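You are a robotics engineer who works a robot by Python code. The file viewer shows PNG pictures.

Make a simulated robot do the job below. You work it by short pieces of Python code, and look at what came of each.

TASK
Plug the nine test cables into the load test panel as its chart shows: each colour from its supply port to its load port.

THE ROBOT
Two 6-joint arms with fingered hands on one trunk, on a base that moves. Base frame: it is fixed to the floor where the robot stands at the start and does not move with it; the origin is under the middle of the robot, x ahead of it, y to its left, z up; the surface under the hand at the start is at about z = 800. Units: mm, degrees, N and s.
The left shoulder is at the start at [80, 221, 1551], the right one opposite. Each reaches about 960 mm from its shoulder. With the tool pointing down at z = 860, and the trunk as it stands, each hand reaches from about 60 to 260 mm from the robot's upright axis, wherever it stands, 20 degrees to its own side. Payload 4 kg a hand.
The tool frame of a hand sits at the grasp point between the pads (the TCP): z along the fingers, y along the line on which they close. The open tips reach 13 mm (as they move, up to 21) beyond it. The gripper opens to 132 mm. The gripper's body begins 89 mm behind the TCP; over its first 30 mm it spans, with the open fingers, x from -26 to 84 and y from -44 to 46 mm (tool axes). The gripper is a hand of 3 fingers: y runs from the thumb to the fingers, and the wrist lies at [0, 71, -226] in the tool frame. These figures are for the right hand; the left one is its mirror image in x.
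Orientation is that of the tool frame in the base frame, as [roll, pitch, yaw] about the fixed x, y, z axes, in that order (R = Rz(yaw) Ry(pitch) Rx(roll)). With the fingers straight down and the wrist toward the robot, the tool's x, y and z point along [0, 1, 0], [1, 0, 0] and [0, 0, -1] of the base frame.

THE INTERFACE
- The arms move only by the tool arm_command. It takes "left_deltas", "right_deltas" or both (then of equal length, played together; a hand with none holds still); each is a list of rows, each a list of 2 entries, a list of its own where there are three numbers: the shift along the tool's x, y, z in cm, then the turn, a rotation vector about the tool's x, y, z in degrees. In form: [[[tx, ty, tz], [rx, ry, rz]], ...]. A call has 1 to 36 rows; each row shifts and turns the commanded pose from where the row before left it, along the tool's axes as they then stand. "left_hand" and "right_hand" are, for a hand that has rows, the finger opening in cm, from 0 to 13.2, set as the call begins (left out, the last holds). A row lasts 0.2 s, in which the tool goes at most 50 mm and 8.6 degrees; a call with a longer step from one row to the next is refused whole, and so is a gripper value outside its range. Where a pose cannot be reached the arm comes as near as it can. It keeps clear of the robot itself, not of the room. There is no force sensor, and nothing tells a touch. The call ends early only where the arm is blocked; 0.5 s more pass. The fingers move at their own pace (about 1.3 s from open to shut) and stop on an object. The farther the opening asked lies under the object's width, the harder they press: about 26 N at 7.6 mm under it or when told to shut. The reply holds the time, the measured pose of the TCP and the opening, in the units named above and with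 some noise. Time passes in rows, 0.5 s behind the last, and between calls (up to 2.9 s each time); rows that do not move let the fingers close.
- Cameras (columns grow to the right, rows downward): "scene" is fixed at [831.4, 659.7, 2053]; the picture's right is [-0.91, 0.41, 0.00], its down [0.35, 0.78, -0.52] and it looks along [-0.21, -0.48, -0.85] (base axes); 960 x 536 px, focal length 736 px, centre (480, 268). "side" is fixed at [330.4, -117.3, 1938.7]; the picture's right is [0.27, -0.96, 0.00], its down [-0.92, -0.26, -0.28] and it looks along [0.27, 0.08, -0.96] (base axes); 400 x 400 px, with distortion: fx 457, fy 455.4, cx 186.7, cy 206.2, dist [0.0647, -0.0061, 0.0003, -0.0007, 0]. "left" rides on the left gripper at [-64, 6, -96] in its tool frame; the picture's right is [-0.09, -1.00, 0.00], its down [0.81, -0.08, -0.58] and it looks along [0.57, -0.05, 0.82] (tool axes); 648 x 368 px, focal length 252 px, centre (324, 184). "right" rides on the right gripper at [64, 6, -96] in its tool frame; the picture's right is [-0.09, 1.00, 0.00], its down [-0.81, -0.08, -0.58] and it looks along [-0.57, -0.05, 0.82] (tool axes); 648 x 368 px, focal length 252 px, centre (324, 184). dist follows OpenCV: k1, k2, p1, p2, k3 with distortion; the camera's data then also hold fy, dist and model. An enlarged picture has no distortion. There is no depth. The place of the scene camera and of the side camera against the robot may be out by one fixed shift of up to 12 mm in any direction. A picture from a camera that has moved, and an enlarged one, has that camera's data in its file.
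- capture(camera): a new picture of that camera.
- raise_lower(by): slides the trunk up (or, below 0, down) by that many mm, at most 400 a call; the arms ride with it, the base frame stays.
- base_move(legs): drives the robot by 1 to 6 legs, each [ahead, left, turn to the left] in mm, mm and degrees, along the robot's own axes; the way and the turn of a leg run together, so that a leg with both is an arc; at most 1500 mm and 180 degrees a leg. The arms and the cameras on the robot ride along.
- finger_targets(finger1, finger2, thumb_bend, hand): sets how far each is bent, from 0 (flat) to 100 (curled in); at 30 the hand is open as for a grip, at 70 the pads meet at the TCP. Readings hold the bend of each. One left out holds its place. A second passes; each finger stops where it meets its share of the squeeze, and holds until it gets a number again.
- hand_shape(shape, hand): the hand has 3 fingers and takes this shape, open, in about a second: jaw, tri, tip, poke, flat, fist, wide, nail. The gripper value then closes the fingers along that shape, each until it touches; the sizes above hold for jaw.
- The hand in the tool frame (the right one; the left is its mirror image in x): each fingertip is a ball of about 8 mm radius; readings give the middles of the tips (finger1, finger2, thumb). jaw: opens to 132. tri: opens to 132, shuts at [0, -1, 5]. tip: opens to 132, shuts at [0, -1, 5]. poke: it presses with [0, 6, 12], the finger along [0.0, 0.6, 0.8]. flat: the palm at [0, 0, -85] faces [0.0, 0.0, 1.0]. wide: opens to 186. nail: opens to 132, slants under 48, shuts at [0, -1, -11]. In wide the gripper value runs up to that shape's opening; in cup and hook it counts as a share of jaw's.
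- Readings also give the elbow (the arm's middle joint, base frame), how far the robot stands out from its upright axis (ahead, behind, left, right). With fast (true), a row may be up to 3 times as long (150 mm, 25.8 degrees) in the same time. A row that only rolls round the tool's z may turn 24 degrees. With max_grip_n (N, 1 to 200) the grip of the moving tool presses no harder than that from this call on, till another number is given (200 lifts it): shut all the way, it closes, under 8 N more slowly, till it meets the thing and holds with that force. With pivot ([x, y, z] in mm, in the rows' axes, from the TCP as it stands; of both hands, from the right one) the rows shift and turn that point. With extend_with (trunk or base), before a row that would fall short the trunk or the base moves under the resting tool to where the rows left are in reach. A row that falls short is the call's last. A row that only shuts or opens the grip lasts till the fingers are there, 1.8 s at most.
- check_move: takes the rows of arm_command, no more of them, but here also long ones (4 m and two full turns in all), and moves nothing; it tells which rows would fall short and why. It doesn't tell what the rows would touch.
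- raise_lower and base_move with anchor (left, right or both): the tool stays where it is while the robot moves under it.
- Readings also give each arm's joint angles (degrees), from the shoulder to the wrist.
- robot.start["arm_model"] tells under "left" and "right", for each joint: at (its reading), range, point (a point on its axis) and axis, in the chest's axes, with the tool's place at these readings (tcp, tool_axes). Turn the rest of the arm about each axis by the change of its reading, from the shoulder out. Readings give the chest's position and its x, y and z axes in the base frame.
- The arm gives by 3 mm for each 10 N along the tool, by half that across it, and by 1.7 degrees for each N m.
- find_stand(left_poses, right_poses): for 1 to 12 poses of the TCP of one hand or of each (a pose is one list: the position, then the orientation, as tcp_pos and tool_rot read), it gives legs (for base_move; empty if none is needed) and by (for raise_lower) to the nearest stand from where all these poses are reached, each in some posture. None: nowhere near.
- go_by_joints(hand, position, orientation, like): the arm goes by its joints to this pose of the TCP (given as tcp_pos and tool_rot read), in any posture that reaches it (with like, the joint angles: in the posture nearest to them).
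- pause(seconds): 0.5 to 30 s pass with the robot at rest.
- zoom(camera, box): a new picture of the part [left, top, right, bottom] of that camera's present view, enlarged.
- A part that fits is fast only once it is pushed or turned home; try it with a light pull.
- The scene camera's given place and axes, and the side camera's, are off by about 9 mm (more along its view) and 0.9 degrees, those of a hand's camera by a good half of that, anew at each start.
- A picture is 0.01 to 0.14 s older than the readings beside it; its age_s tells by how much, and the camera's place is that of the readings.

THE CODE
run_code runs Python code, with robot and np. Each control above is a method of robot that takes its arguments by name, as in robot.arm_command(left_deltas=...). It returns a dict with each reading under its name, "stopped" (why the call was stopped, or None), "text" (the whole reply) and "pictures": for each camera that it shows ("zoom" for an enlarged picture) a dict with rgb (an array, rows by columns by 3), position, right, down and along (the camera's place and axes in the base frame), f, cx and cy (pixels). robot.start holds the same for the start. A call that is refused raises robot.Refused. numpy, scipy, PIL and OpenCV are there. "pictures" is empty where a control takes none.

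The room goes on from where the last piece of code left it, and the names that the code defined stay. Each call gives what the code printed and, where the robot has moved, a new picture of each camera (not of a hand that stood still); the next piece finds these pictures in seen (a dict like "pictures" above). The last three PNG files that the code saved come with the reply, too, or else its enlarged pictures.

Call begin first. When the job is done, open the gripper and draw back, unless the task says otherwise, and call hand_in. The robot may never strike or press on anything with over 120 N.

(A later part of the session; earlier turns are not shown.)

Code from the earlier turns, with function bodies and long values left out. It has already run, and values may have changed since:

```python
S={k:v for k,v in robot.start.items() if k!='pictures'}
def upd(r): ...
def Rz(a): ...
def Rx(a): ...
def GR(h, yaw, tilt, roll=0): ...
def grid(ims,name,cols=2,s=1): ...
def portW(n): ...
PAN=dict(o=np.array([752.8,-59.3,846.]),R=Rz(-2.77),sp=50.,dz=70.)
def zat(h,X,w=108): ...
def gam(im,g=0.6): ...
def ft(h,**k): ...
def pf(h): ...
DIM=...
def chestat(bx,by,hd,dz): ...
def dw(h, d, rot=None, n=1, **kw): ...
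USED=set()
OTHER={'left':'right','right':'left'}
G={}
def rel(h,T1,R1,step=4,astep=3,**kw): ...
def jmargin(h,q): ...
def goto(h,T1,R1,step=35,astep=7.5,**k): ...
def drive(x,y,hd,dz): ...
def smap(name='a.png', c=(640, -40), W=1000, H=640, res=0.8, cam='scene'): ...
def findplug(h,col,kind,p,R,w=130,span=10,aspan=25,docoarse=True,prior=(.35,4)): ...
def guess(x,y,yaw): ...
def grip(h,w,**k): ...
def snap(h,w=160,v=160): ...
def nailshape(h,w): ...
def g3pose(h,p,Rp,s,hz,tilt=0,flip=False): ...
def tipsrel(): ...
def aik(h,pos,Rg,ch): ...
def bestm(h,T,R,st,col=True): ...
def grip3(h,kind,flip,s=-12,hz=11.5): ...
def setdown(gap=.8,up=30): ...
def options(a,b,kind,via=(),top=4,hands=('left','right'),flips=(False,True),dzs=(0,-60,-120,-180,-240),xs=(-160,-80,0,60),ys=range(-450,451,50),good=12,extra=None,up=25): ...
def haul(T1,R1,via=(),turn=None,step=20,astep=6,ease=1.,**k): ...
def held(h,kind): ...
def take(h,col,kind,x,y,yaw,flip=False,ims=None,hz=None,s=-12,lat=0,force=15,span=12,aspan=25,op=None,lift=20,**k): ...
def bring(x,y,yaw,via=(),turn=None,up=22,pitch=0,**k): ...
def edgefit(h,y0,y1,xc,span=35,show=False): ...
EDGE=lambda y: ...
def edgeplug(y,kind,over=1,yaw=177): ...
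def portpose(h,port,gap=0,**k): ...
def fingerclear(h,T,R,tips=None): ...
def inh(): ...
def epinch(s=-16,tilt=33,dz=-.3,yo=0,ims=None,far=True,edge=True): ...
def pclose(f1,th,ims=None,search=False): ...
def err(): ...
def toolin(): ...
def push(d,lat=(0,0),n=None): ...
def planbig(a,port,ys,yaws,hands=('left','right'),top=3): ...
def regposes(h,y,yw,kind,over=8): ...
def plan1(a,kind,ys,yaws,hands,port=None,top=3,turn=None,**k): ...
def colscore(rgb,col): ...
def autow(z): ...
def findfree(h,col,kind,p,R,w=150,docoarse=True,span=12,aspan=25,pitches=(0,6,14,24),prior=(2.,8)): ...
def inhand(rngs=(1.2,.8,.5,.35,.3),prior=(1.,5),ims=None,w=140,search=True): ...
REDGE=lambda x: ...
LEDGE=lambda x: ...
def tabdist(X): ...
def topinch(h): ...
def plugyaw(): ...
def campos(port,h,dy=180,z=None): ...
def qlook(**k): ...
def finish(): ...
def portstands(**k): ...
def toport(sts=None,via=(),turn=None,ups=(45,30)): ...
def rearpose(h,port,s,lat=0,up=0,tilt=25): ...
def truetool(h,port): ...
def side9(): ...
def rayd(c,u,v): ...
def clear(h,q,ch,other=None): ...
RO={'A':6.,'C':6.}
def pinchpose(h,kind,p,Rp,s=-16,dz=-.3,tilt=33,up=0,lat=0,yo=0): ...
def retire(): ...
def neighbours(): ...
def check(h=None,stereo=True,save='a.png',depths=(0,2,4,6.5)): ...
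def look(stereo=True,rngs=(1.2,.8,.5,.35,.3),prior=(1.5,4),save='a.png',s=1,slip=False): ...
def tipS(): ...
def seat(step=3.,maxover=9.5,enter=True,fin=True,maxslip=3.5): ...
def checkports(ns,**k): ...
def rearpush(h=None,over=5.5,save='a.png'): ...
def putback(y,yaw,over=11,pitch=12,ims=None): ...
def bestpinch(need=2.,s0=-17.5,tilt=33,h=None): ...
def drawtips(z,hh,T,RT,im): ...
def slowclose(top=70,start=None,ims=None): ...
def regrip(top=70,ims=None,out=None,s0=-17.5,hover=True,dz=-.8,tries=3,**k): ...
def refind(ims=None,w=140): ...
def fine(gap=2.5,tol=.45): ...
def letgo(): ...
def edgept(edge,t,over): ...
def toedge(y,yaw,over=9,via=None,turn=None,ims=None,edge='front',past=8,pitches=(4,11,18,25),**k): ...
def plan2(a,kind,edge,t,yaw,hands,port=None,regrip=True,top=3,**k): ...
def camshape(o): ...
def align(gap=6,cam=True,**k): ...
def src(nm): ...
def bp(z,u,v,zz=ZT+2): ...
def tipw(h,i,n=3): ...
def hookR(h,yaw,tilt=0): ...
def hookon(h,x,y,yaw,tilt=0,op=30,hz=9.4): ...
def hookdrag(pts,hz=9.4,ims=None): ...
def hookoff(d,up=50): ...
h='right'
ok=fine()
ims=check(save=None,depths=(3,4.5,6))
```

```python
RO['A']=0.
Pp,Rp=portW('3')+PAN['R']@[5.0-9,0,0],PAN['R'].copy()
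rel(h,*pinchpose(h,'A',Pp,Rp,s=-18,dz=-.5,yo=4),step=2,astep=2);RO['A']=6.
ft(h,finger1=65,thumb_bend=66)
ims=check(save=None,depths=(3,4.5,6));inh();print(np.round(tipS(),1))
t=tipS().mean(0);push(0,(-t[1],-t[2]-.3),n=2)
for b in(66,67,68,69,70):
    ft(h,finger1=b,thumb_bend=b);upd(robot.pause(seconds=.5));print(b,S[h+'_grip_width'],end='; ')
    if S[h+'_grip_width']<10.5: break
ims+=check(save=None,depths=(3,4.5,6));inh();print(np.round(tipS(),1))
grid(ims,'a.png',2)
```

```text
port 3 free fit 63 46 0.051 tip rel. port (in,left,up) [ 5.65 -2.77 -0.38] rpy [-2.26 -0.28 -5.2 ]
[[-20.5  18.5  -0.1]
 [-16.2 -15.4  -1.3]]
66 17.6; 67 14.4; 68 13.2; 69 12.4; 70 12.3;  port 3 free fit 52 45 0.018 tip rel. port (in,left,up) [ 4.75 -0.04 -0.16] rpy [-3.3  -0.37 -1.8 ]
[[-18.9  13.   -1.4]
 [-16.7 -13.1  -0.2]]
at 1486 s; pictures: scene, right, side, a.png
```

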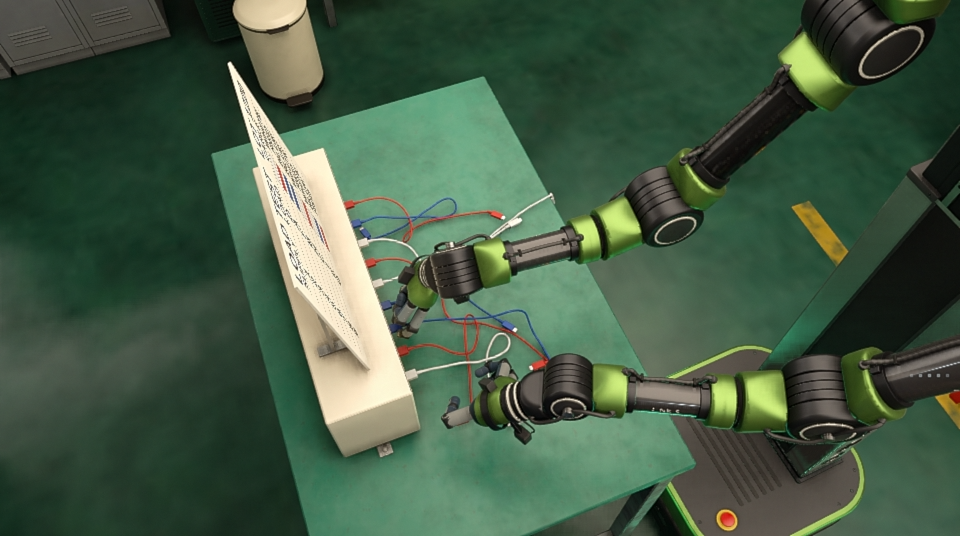

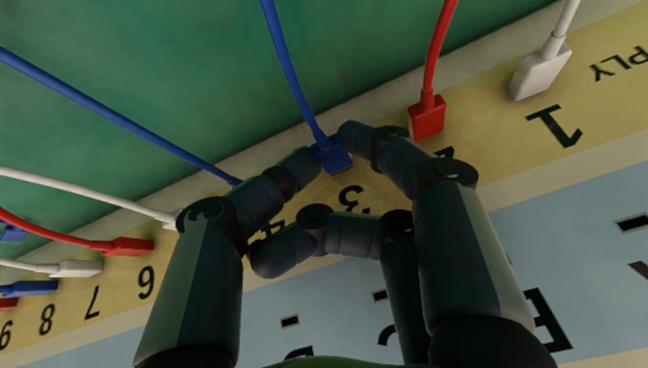

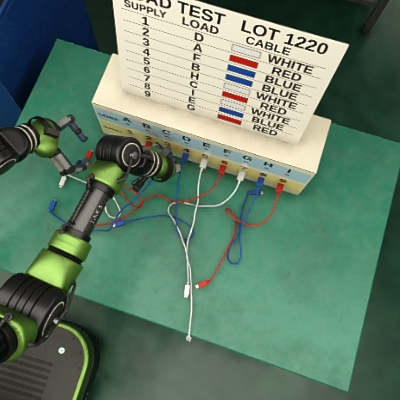

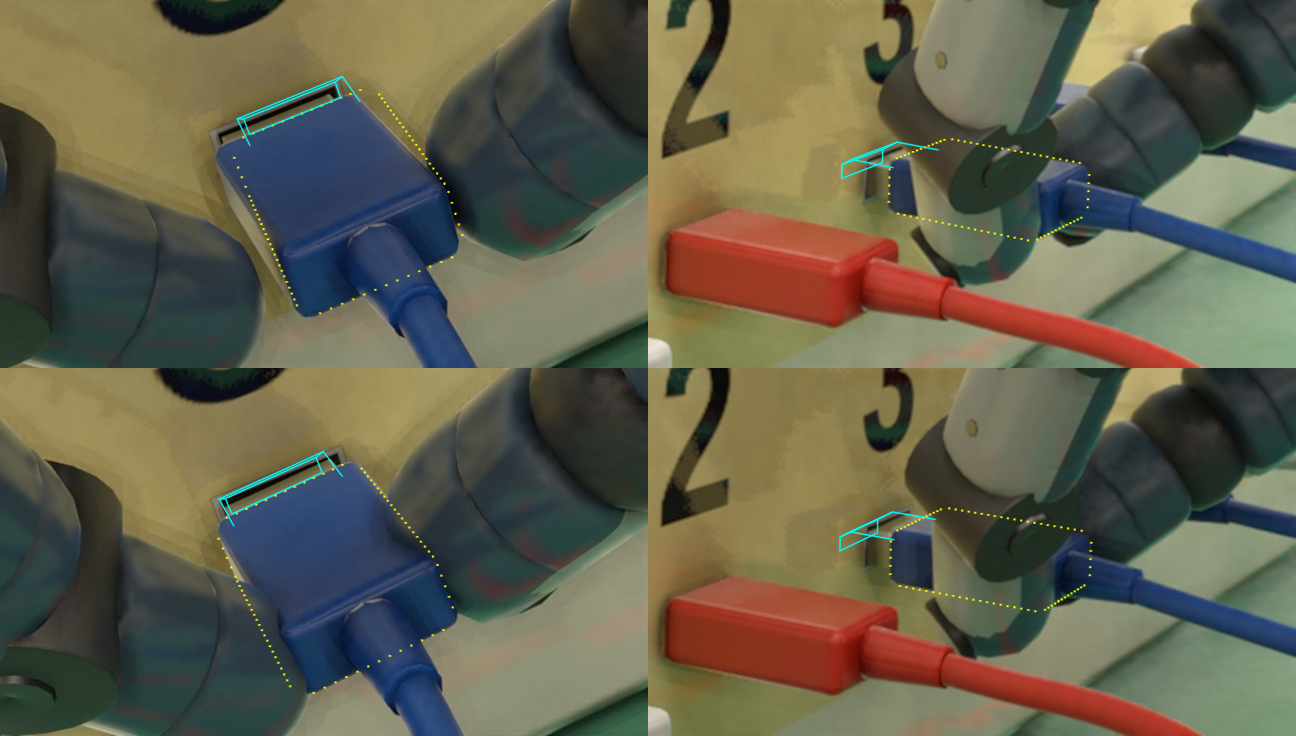

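```python
G['t0']=toolin();G['cum']=0
print(seat(enter=False,step=2.5))
```

```text
cum 2.5 over 1.9 tip [ 4.62  0.   -0.12] rpy [-3.29 -0.48 -1.6 ] inl 47 pinch s -17.1
 cum 5.0 over 2.2 tip [ 5.07  0.37 -0.44] rpy [-0.6  -4.08  6.17] inl 55 pinch s -17.0
 cum 7.5 over 4.8 tip [ 5.2   0.51 -0.35] rpy [-0.92 -2.86  5.46] inl 50 pinch s -16.3
 cum 10.0 over 3.7 tip [ 6.34  0.45 -0.21] rpy [-0.75 -3.96  6.37] inl 59 pinch s -14.1
stop: look at it; slip 4.8
False
at 1489 s; pictures: scene, right, side, a.png
```

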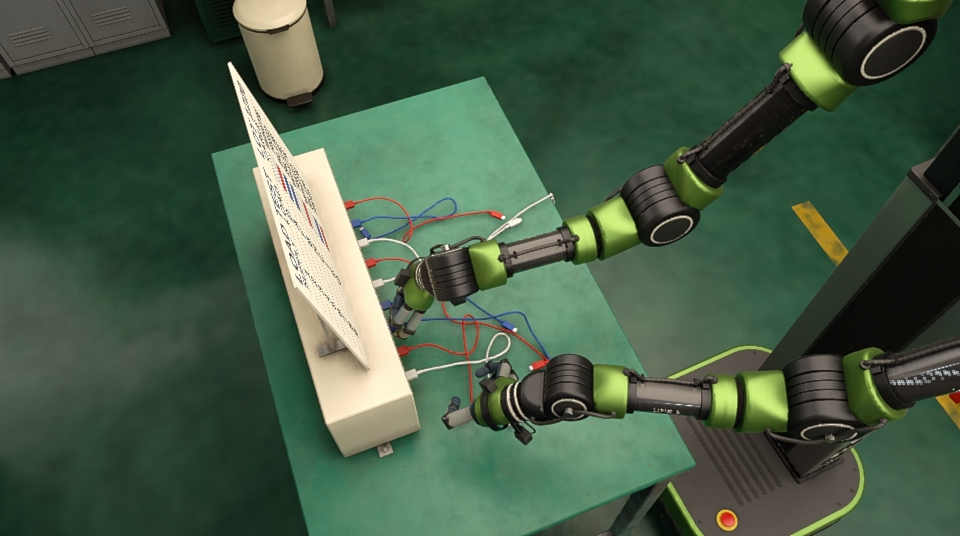

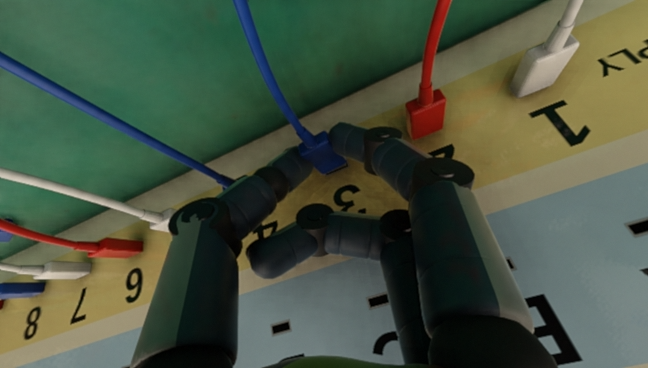

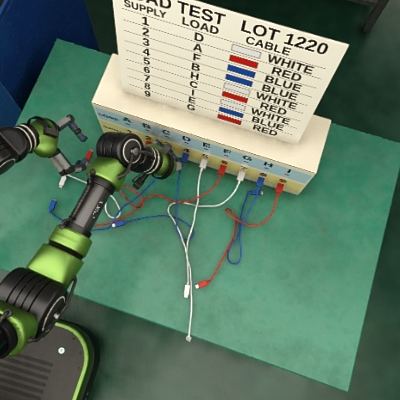

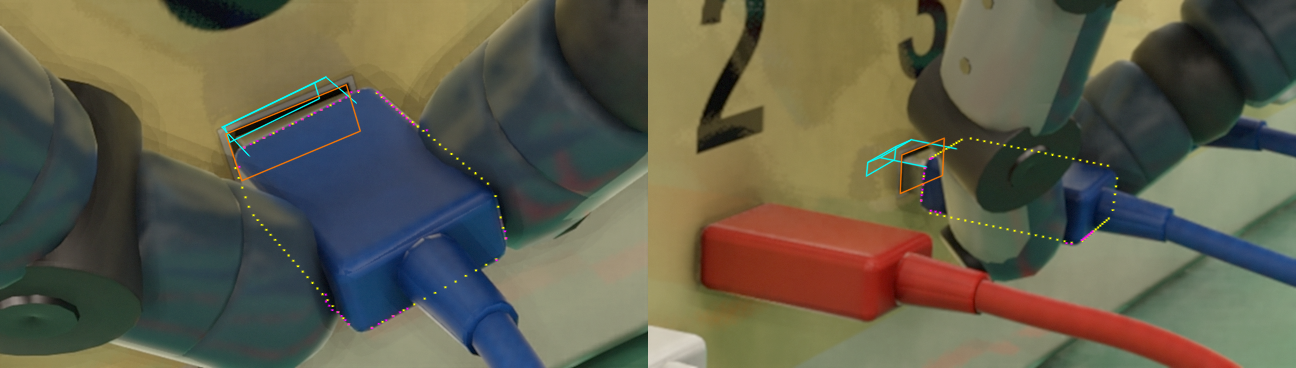

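```python
for k in range(3):
    e,a=err();lat=(np.clip(a[2]*.4,-2.5,2.5),np.clip(-a[1]*.35,-1.5,1.5))
    push(.8,lat,n=3);G['cum']+=.8;n=qlook(rngs=(2,1.2,.8,.5,.35,.3),slip=True);e,a=err();G['over']=G['cum']-(toolin()-G['t0'])[0]
    print(np.round(lat,1),'tip',e,'rpy',a,n,'over %.1f'%G['over'],np.round(tipS(),1).tolist())
    if e[0]>8.8: break
```

```text
[2.5 1.4] tip [6.97 0.66 0.28] rpy [-1.16 -1.91  2.85] 52 over 4.4 [[-14.9, 13.4, -2.1], [-14.0, -12.7, 0.1]]
[1.1 0.7] tip [ 7.45  0.5  -0.05] rpy [-1.02 -0.14  0.86] 50 over 4.8 [[-15.3, 13.4, -2.1], [-13.7, -12.7, 0.2]]
[0.3 0. ] tip [ 8.89  0.4  -0.26] rpy [-3.69  0.12 -1.84] 43 over 4.2 [[-15.5, 13.5, -2.7], [-13.1, -12.9, -0.2]]
at 1491 s; pictures: scene, side, a.png
```

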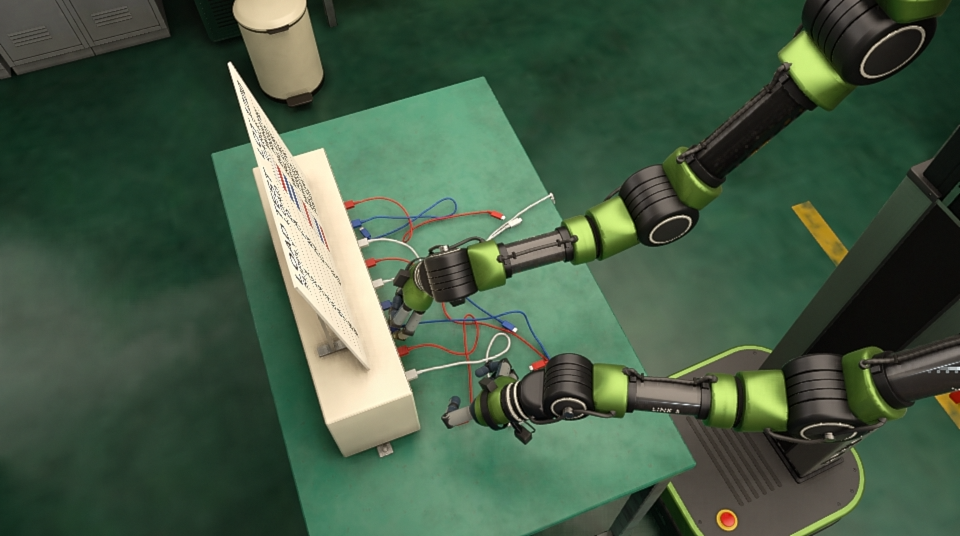

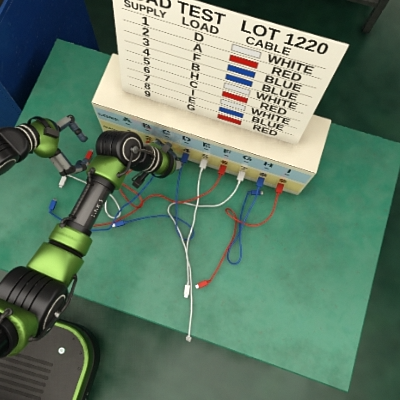

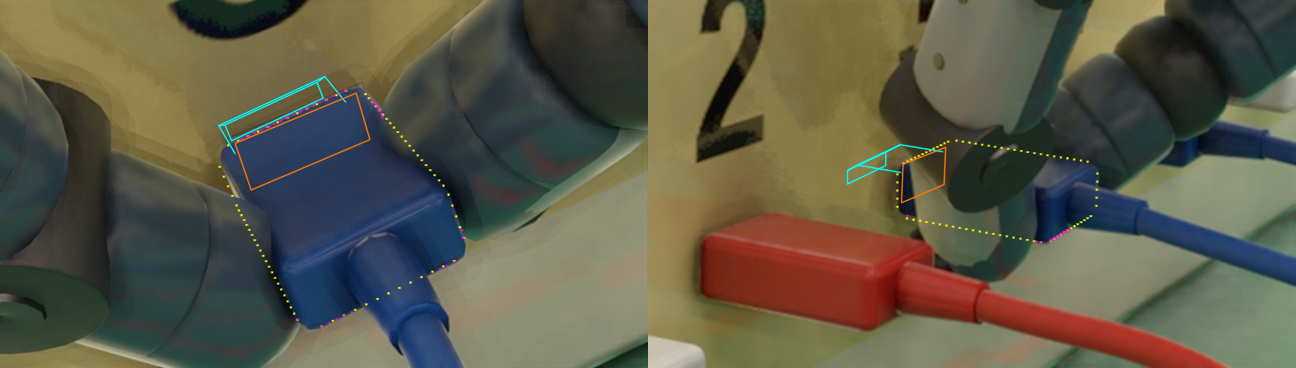

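```python
push(1.5,(-.5,0),n=2);G['cum']+=1.5;n=qlook(rngs=(2,1.2,.8,.5,.35,.3),slip=True);G['over']=G['cum']-(toolin()-G['t0'])[0];print(err(),G['over'])
push(-(G['over']-.5),(-2.5,-1.2),n=3);USED.add('3');letgo()
checkports('324')
```

```text
(array([ 9.04, -0.69,  0.01]), array([-4.11,  0.02, -3.59])) 5.1457090468555755
 port 3 free fit 99 88 0.053 tip rel. port (in,left,up) [9.19 0.46 0.26] rpy [-1.16 -0.5  -0.85]
 port 2 free fit 155 151 0.038 tip rel. port (in,left,up) [ 9.44 -0.21  0.14] rpy [ 1.68 -0.7  -0.08]
 port 4 free fit 101 90 0.031 tip rel. port (in,left,up) [9.51 0.21 0.07] rpy [ 1.61 -0.23  0.45]
at 1497 s; pictures: scene, right, side, a.png
```

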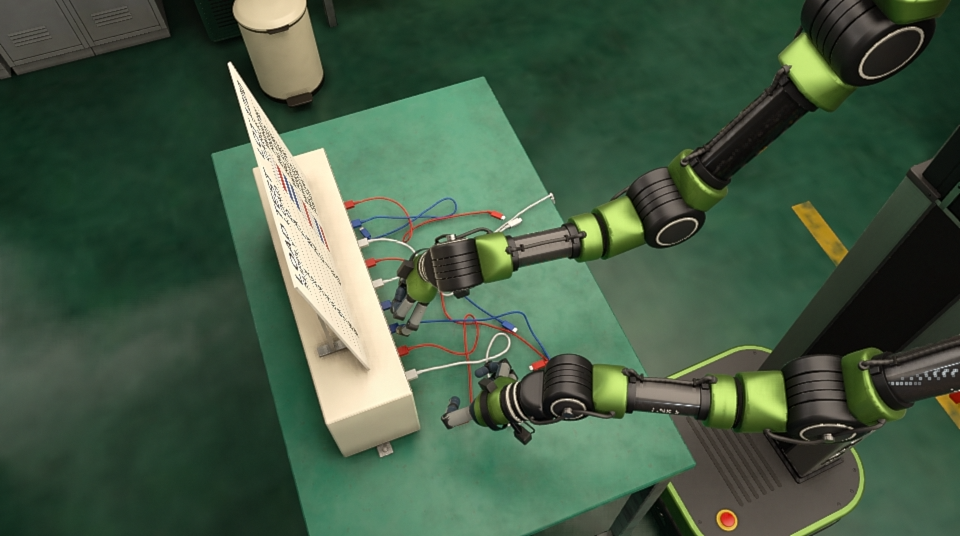

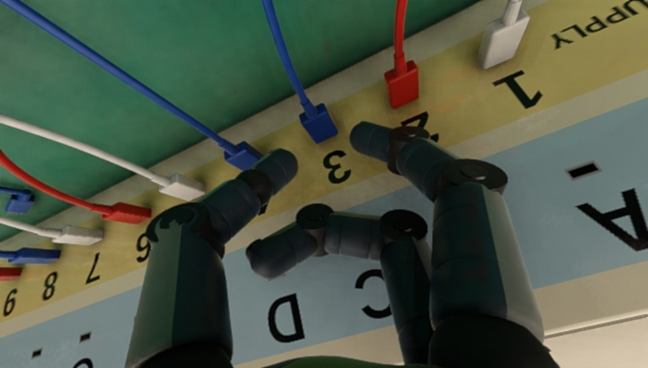

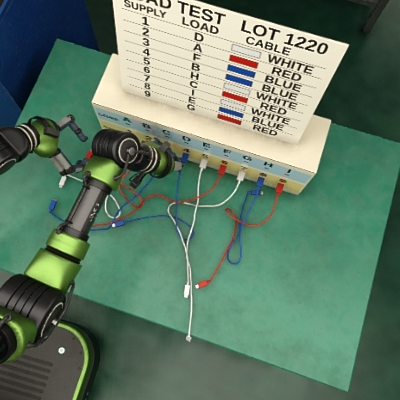

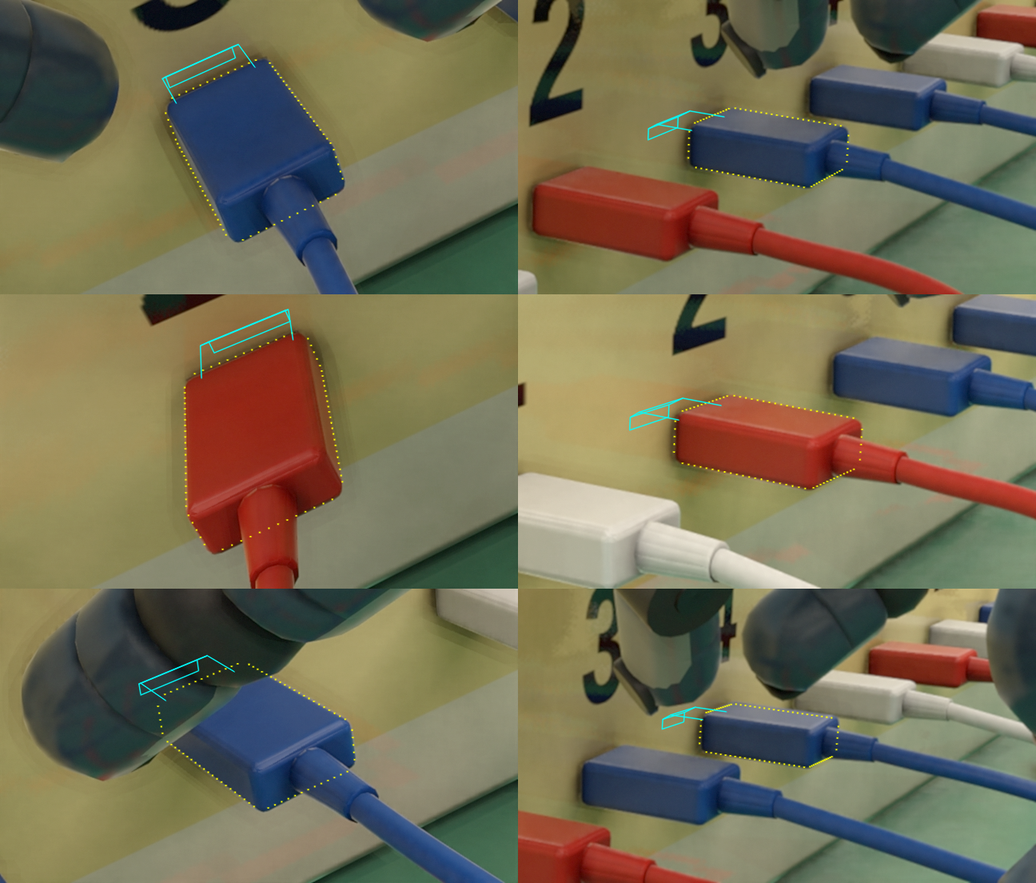

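```python
G.update(port='3',col='blue',kind='A');check(save=None)
rearpush()
```

```text
port 3 free fit 99 87 0.051 tip rel. port (in,left,up) [9.2  0.46 0.25] rpy [-1.13 -0.48 -0.85]
 tips [-36.03   1.01  -1.1 ]
 tips [-33.39   0.44  -0.58] over 0.9
 tips [-30.62   0.34  -0.43] over 0.7
 tips [-30.76  -0.42   0.13] over 3.4
 tips [-30.81   0.38   0.51] over 5.1
 tips [-29.71   0.06  -1.04] over 5.6
 port 3 free fit 92 87 0.042 tip rel. port (in,left,up) [9.29 0.49 0.36] rpy [ 1.64 -0.42  0.26]
at 1511 s; pictures: scene, right, side, a.png
```

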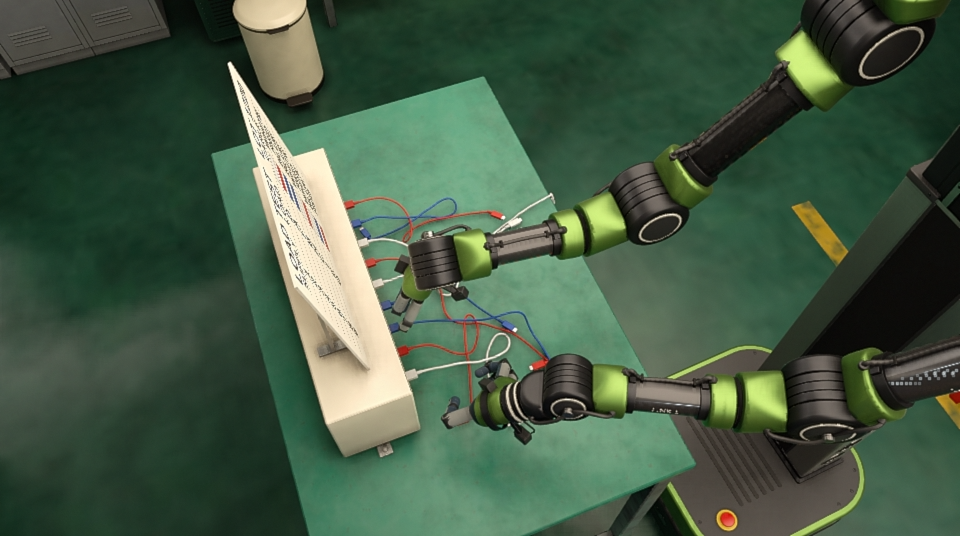

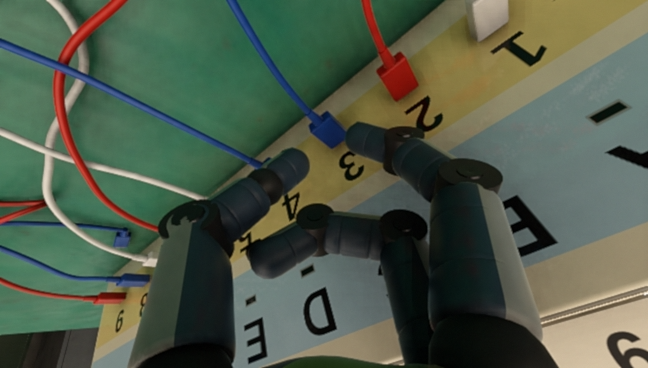

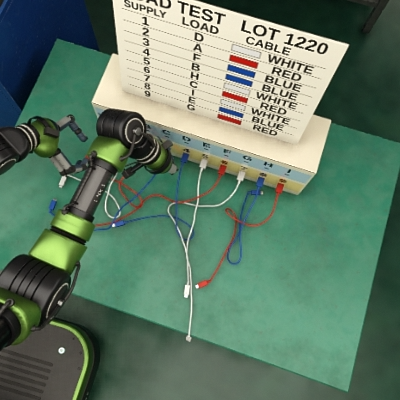

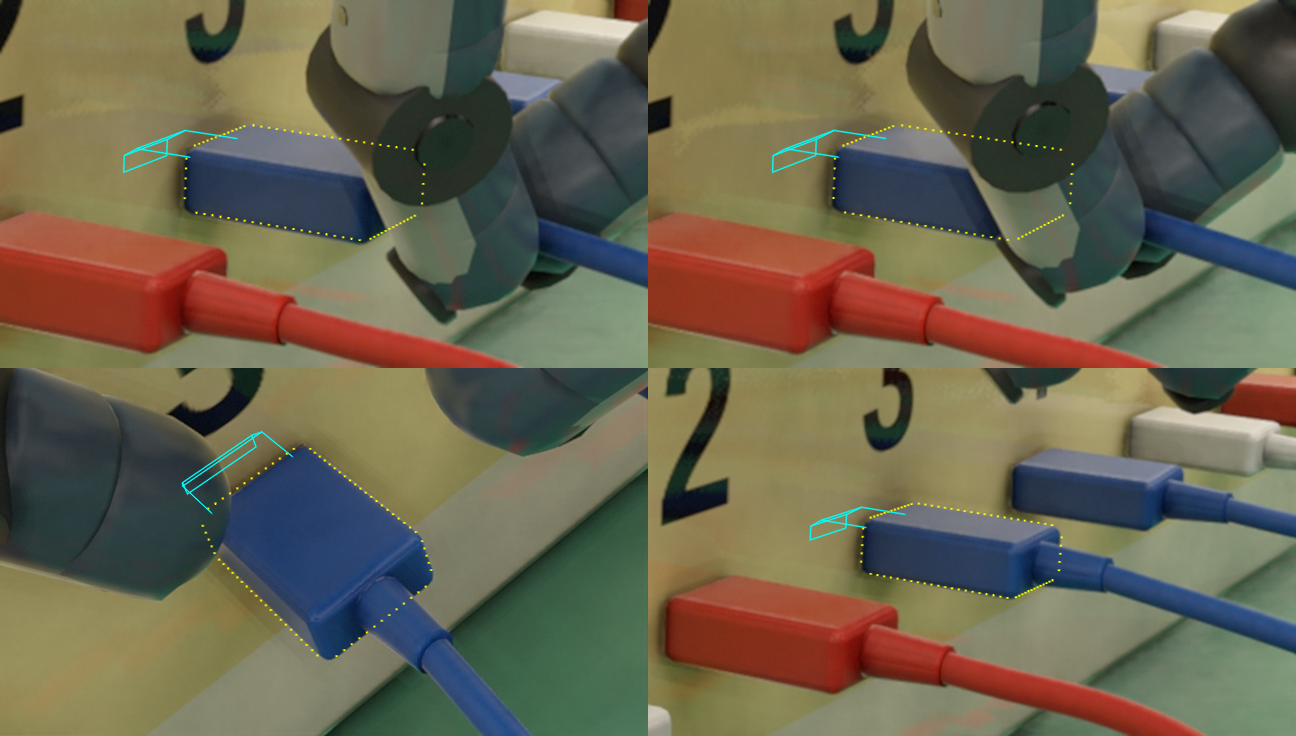

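```python
retire()
import time
t0=time.time()
def vpose(h,port,gap=0,s=-20,psi=8):
    sg=1 if h=='right' else -1
    pt,Rt=grip3(h,'C',False,s=s,hz=12);Rt=Rz(0)@Rt
    R=PAN['R']@Rz(sg*psi)@Rt.T;c=portW(port)+PAN['R']@[s-gap,0,0];return c-R@(pt+Rt@[s,0,0]),R
for hh in('right','left'):
    for n in 'ACEGI':
        res=[]
        for dz in(60,0,-60,-120,-180):
            for x in(0,60,120,160):
                for y in range(-450,451,50):
                    if x>0 and abs(y+10)>140: continue
                    T,R=vpose(hh,n);ch=chestat(x,y,0,dz);q=aik(hh,T,R,ch)
                    if q and jmargin(hh,q[0])>2: res.append((round(jmargin(hh,q[0])),(x,y,dz),np.round(q[0]).astype(int).tolist(),round(clear(hh,q[0],ch)[1])))
        res.sort(key=lambda r:-r[0]);print(hh,n,len(res),res[:2],[r for r in res if r[1][0]==0][:1])
print(S['trunk travel left (down, up)'],time.time()-t0)
r=smap()
```

```text
right A 9 [(16, (0, 400, -180), [-3, 51, 0, 41, -40, -90, -93], -4), (16, (0, 450, -180), [1, 51, 0, 41, -40, -87, -96], -4)] [(16, (0, 400, -180), [-3, 51, 0, 41, -40, -90, -93], -4)]
right C 25 [(21, (160, 100, 0), [-25, 29, 0, 49, -37, -94, -67], -4), (19, (0, 300, -180), [-3, 49, 0, 44, -40, -91, -94], -4)] [(19, (0, 300, -180), [-3, 49, 0, 44, -40, -91, -94], -4)]
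right E 53 [(24, (120, 100, 0), [-14, 29, 0, 49, -39, -87, -76], -4), (24, (160, 100, 0), [-15, 21, 0, 62, -39, -91, -78], -4)] [(22, (0, 250, -180), [1, 48, 0, 47, -40, -89, -98], -4)]
right G 73 [(32, (120, 100, 0), [-4, 25, 0, 57, -40, -83, -86], -4), (30, (120, 50, 0), [-9, 26, 0, 55, -40, -85, -81], -4)] [(24, (0, 150, -180), [1, 47, 0, 49, -40, -90, -99], -4)]
right I 92 [(37, (160, 100, 0), [8, 17, 0, 69, -40, -78, -97], -4), (34, (120, 50, 0), [2, 23, 0, 59, -40, -80, -90], -4)] [(25, (0, 100, -180), [6, 46, 0, 50, -39, -88, -102], -4)]
left A 76 [(36, (160, -150, 0), [0, 18, 0, 66, -40, -79, -95], -4), (33, (160, -100, 0), [-5, 19, 0, 66, -40, -82, -91], -4)] [(20, (0, -150, -180), [0, 49, 0, 45, -39, -86, -101], -4)]
left C 67 [(29, (160, -150, 0), [-11, 19, 0, 65, -40, -86, -86], -4), (28, (120, -150, 0), [-10, 27, 0, 53, -40, -82, -84], -4)] [(22, (0, -250, -180), [0, 47, 0, 47, -39, -87, -102], -4)]
left E 46 [(25, (0, -350, -180), [0, 46, 0, 50, -39, -88, -102], -4), (24, (160, -150, 0), [-22, 24, 0, 58, -39, -91, -76], -4)] [(25, (0, -350, -180), [0, 46, 0, 50, -39, -88, -102], -4)]
left G 26 [(27, (0, -450, -180), [0, 45, 0, 52, -39, -88, -103], -4), (24, (0, -400, -180), [-4, 45, 0, 51, -40, -91, -99], -4)] [(27, (0, -450, -180), [0, 45, 0, 52, -39, -88, -103], -4)]
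left I 10 [(21, (0, -450, -180), [-9, 46, 0, 51, -40, -94, -96], -4), (20, (0, -400, -180), [-13, 48, 0, 46, -40, -95, -91], -4)] [(21, (0, -450, -180), [-9, 46, 0, 51, -40, -94, -96], -4)]
[-666.0, 174.0] 1.6088387966156006
at 1521 s; pictures: scene, right, left, side, a.png
```

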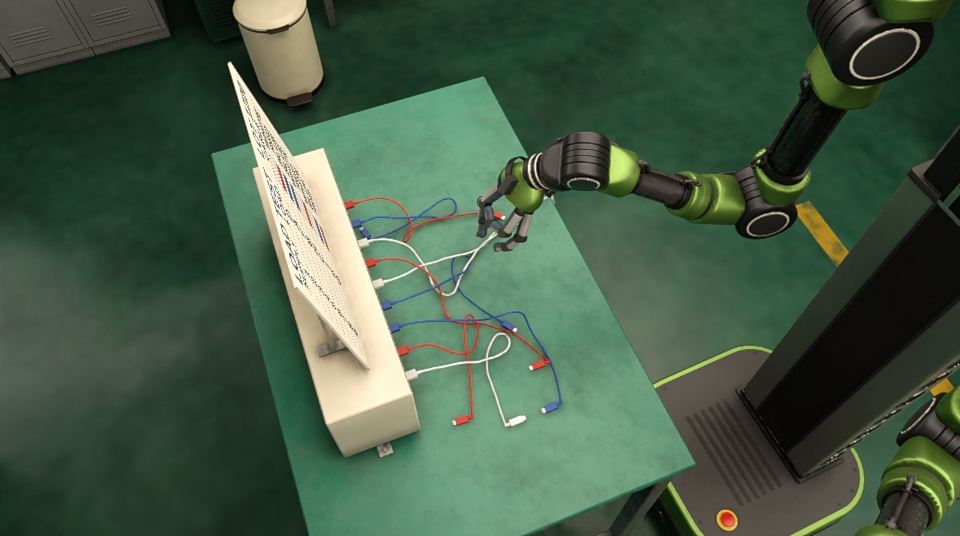

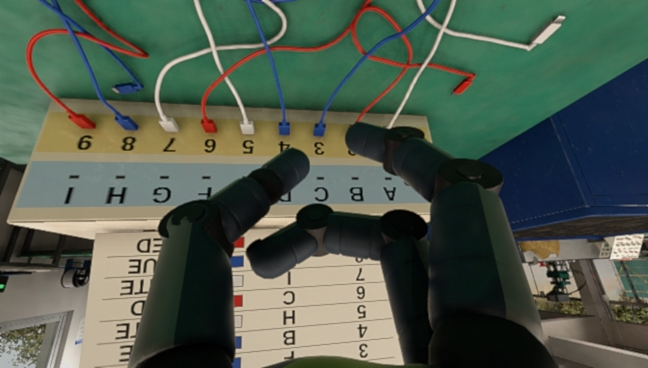

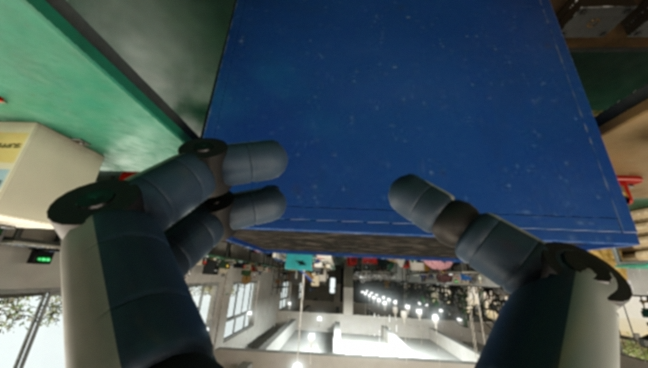

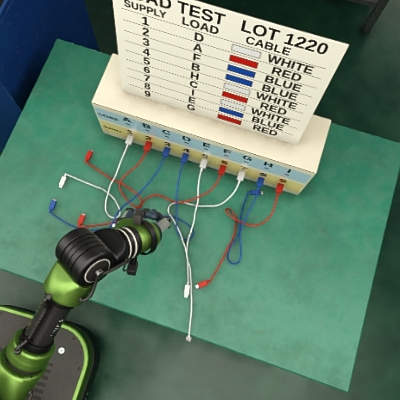

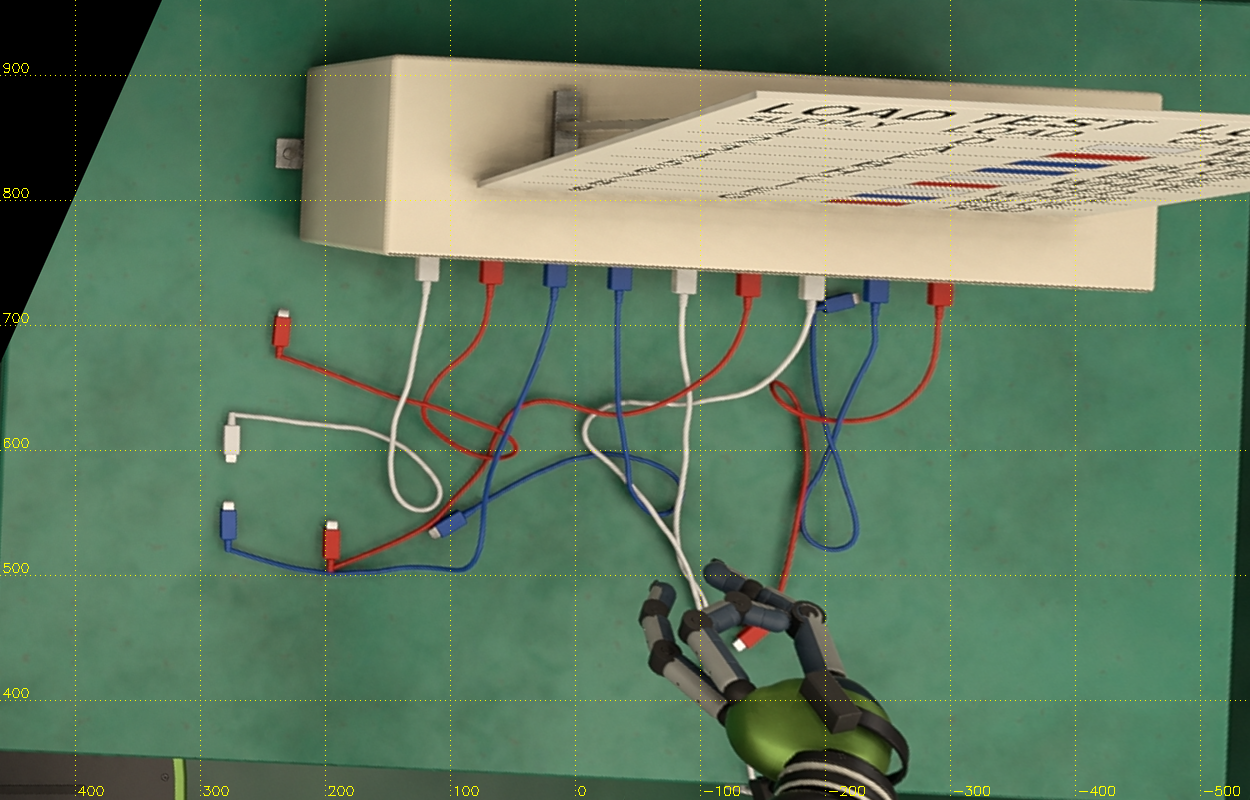

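```python
p,Rp=guess(695,233,0)
for st in[(5,400,0,-138),(5,400,0,-180),(5,450,0,-180),(5,450,0,-210),(5,400,0,-210)]:
    print(st,[round(bestm('right',*g3pose('right',p,Rp,-20,hz,0,False),st)) for hz in(48,12)],[round(bestm('right',*vpose('right','A',g),st,False)) for g in(60,0)],round(bestm(*campos('A','right',z=890),st)))
print(DIM); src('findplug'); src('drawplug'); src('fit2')
```

```text
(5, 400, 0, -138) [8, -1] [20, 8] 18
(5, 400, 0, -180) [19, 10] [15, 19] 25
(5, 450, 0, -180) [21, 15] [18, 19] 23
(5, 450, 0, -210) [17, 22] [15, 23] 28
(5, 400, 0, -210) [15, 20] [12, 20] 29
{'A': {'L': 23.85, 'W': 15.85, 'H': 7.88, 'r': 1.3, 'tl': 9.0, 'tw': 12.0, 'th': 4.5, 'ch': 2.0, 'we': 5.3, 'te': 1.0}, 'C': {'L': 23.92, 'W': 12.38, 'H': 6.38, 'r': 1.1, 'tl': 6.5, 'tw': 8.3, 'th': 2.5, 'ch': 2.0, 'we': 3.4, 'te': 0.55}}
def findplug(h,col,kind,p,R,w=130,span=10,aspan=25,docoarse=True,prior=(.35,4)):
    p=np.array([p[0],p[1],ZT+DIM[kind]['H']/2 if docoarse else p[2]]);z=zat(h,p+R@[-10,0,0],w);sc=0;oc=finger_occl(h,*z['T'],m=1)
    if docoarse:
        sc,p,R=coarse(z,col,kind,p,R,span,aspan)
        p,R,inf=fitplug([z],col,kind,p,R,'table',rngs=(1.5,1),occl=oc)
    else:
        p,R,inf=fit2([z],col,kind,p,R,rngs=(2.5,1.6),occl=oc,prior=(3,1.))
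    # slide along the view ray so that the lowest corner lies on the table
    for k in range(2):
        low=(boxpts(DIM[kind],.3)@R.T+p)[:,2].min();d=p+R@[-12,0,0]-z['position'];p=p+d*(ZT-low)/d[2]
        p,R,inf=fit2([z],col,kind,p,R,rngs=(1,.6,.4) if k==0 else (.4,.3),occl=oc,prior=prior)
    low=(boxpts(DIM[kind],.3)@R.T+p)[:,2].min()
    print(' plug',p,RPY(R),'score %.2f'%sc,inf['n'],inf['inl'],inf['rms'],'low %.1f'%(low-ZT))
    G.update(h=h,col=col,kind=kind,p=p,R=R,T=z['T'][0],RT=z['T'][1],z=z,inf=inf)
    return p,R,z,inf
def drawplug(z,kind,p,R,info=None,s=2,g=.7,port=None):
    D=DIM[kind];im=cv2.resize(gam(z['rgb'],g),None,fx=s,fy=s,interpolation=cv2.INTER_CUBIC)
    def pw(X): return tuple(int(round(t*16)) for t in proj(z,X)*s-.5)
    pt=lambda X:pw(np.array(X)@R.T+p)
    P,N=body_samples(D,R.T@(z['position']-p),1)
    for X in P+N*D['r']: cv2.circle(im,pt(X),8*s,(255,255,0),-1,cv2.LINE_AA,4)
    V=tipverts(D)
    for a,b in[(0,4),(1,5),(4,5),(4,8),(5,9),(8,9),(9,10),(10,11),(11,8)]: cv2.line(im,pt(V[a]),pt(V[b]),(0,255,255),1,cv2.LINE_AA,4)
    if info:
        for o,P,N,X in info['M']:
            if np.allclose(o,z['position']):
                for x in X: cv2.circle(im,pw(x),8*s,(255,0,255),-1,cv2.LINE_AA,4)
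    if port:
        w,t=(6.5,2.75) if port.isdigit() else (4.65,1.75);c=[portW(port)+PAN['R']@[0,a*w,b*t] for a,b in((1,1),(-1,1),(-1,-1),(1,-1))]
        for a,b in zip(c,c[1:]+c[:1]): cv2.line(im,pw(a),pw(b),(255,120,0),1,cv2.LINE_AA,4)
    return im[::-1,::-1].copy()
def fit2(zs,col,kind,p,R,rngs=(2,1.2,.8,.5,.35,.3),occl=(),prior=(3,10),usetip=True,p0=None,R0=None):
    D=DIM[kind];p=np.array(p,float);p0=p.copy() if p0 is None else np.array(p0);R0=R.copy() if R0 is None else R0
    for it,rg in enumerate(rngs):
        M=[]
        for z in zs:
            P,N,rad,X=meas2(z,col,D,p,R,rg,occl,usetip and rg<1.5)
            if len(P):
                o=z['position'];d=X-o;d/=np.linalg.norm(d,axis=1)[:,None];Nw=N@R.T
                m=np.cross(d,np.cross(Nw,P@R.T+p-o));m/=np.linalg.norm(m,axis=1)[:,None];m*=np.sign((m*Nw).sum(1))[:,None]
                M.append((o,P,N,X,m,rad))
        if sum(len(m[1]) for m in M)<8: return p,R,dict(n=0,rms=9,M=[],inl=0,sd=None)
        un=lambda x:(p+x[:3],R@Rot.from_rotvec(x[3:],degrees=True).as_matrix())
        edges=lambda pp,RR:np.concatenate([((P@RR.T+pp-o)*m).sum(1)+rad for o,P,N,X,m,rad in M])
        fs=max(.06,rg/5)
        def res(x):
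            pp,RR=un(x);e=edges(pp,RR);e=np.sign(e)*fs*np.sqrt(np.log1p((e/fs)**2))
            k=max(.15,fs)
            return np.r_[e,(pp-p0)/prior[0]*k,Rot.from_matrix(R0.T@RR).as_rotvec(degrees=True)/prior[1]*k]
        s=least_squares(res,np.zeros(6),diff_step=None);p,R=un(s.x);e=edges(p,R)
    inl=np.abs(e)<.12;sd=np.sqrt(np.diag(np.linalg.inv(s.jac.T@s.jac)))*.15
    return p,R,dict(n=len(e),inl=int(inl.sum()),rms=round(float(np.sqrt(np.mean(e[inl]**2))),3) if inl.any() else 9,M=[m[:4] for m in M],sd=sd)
at 1521 s; pictures: none, as the robot has not moved
```

```python
h='right';nailshape(h,26)
drive(5,450,0,-190)
goto('left',np.array([660,425,850.]),GR('left',-80,42))
p,Rp=guess(695,233,0);T,R=g3pose(h,p,Rp,-16,46,0,False);goto(h,T,R);grip(h,20,max_grip_n=200)
findplug(h,'red','C',p,Rp,span=12,aspan=25,w=150);G.update(tilt=0,flip=False)
rel(h,*g3pose(h,G['p'],G['R'],-20,21,0,False),step=12,astep=5)
findplug(h,'red','C',G['p'],G['R'],docoarse=False,w=150)
rel(h,*g3pose(h,G['p'],G['R'],-20,11.8,0,False),step=3)
ims=[findfree(h,'red','C',G['p'],G['R'],docoarse=False)];inh();tipsrel()
def sideview(X,w=60,o=None): return gam(zat(o or OTHER[G['h']],X,w)['rgb'])[::-1,::-1]
ims.append(sideview(G['p']+[-15,0,6]));grid(ims,'a.png',2)
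```

```text
stand [   5.8  449.8   -0.1 -188.3]
 plug [707.65 239.28 804.85] [-0.47 -1.6  -6.09] score 0.83 92 77 0.035 low -0.1
 plug [708.15 238.98 804.29] [ 0.79 -0.19 -6.12] score 0.00 119 96 0.045 low -0.1
 plug [707.81 238.98 804.02] [ 0.4  -0.11 -6.17] 117 83 0.043 rear: beyond edge 0.0, above table 3.0
 tips in plug frame [-31.53  19.1    9.45] [-7.83 18.27  9.08] [-19.47 -18.22  11.22] [70.0, 70.0, 48.0]
at 1538 s; pictures: scene, right, left, side, a.png
```

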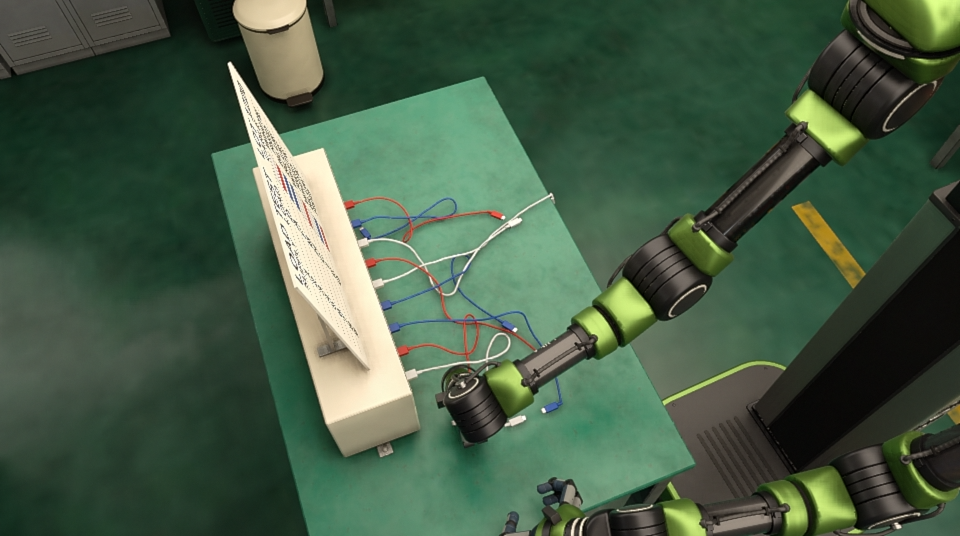

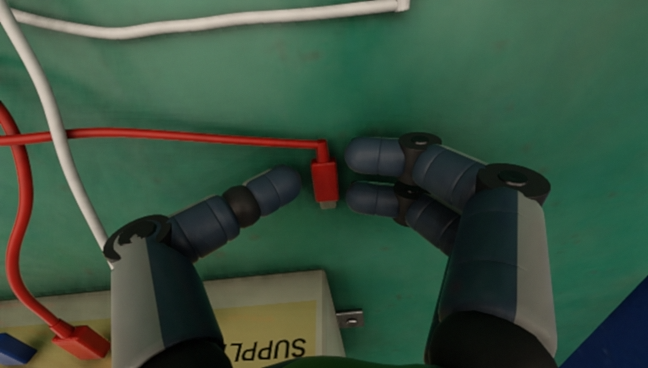

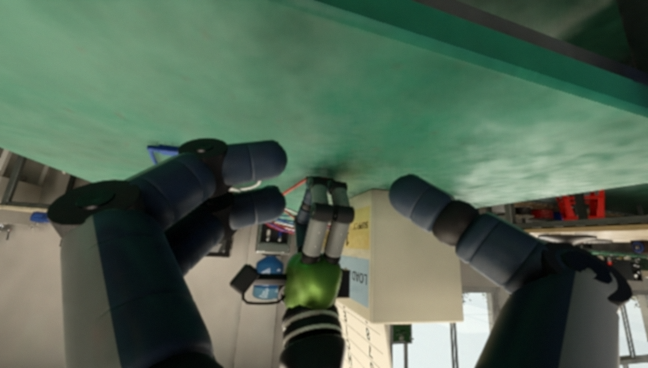

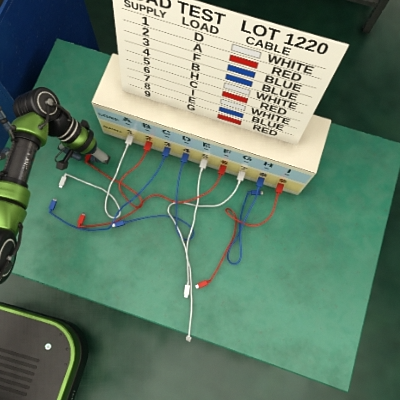

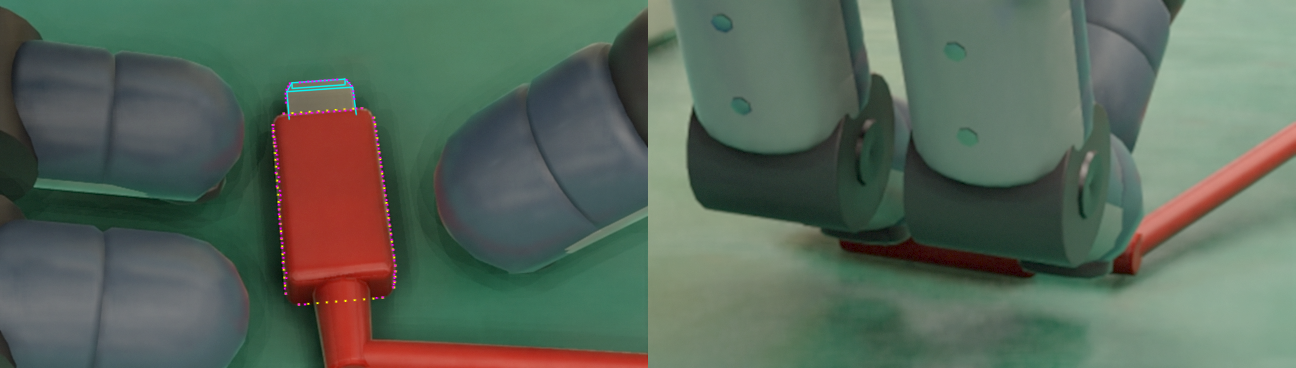

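```python
dw(h,[0,0,-1.2],n=2);ims=[]
X=G['p']+[-15,0,6]
grip(h,0,max_grip_n=5);pf(h);ims+=[snap(h,160,175),sideview(X)]
dw(h,[0,0,6],n=2);pf(h);dw(h,[0,0,12],n=2);pf(h);ims+=[snap(h,160,175),sideview(X+[0,0,18])]
grid(ims,'a.png',2)
```

```text
[75.0, 73.0, 57.0] [[11.7, 5.8, -11.8], [-12.5, 10.5, -10.8], [-0.5, -10.1, -13.2]] 2.7 nail
[75.0, 73.0, 58.0] [[11.7, 5.8, -11.8], [-12.5, 10.5, -10.8], [0.3, -8.6, -12.6]] 1.5 nail
[75.0, 73.0, 58.0] [[11.7, 5.8, -11.8], [-12.5, 10.5, -10.8], [0.3, -8.6, -12.6]] 1.5 nail
at 1542 s; pictures: scene, right, side, a.png
```

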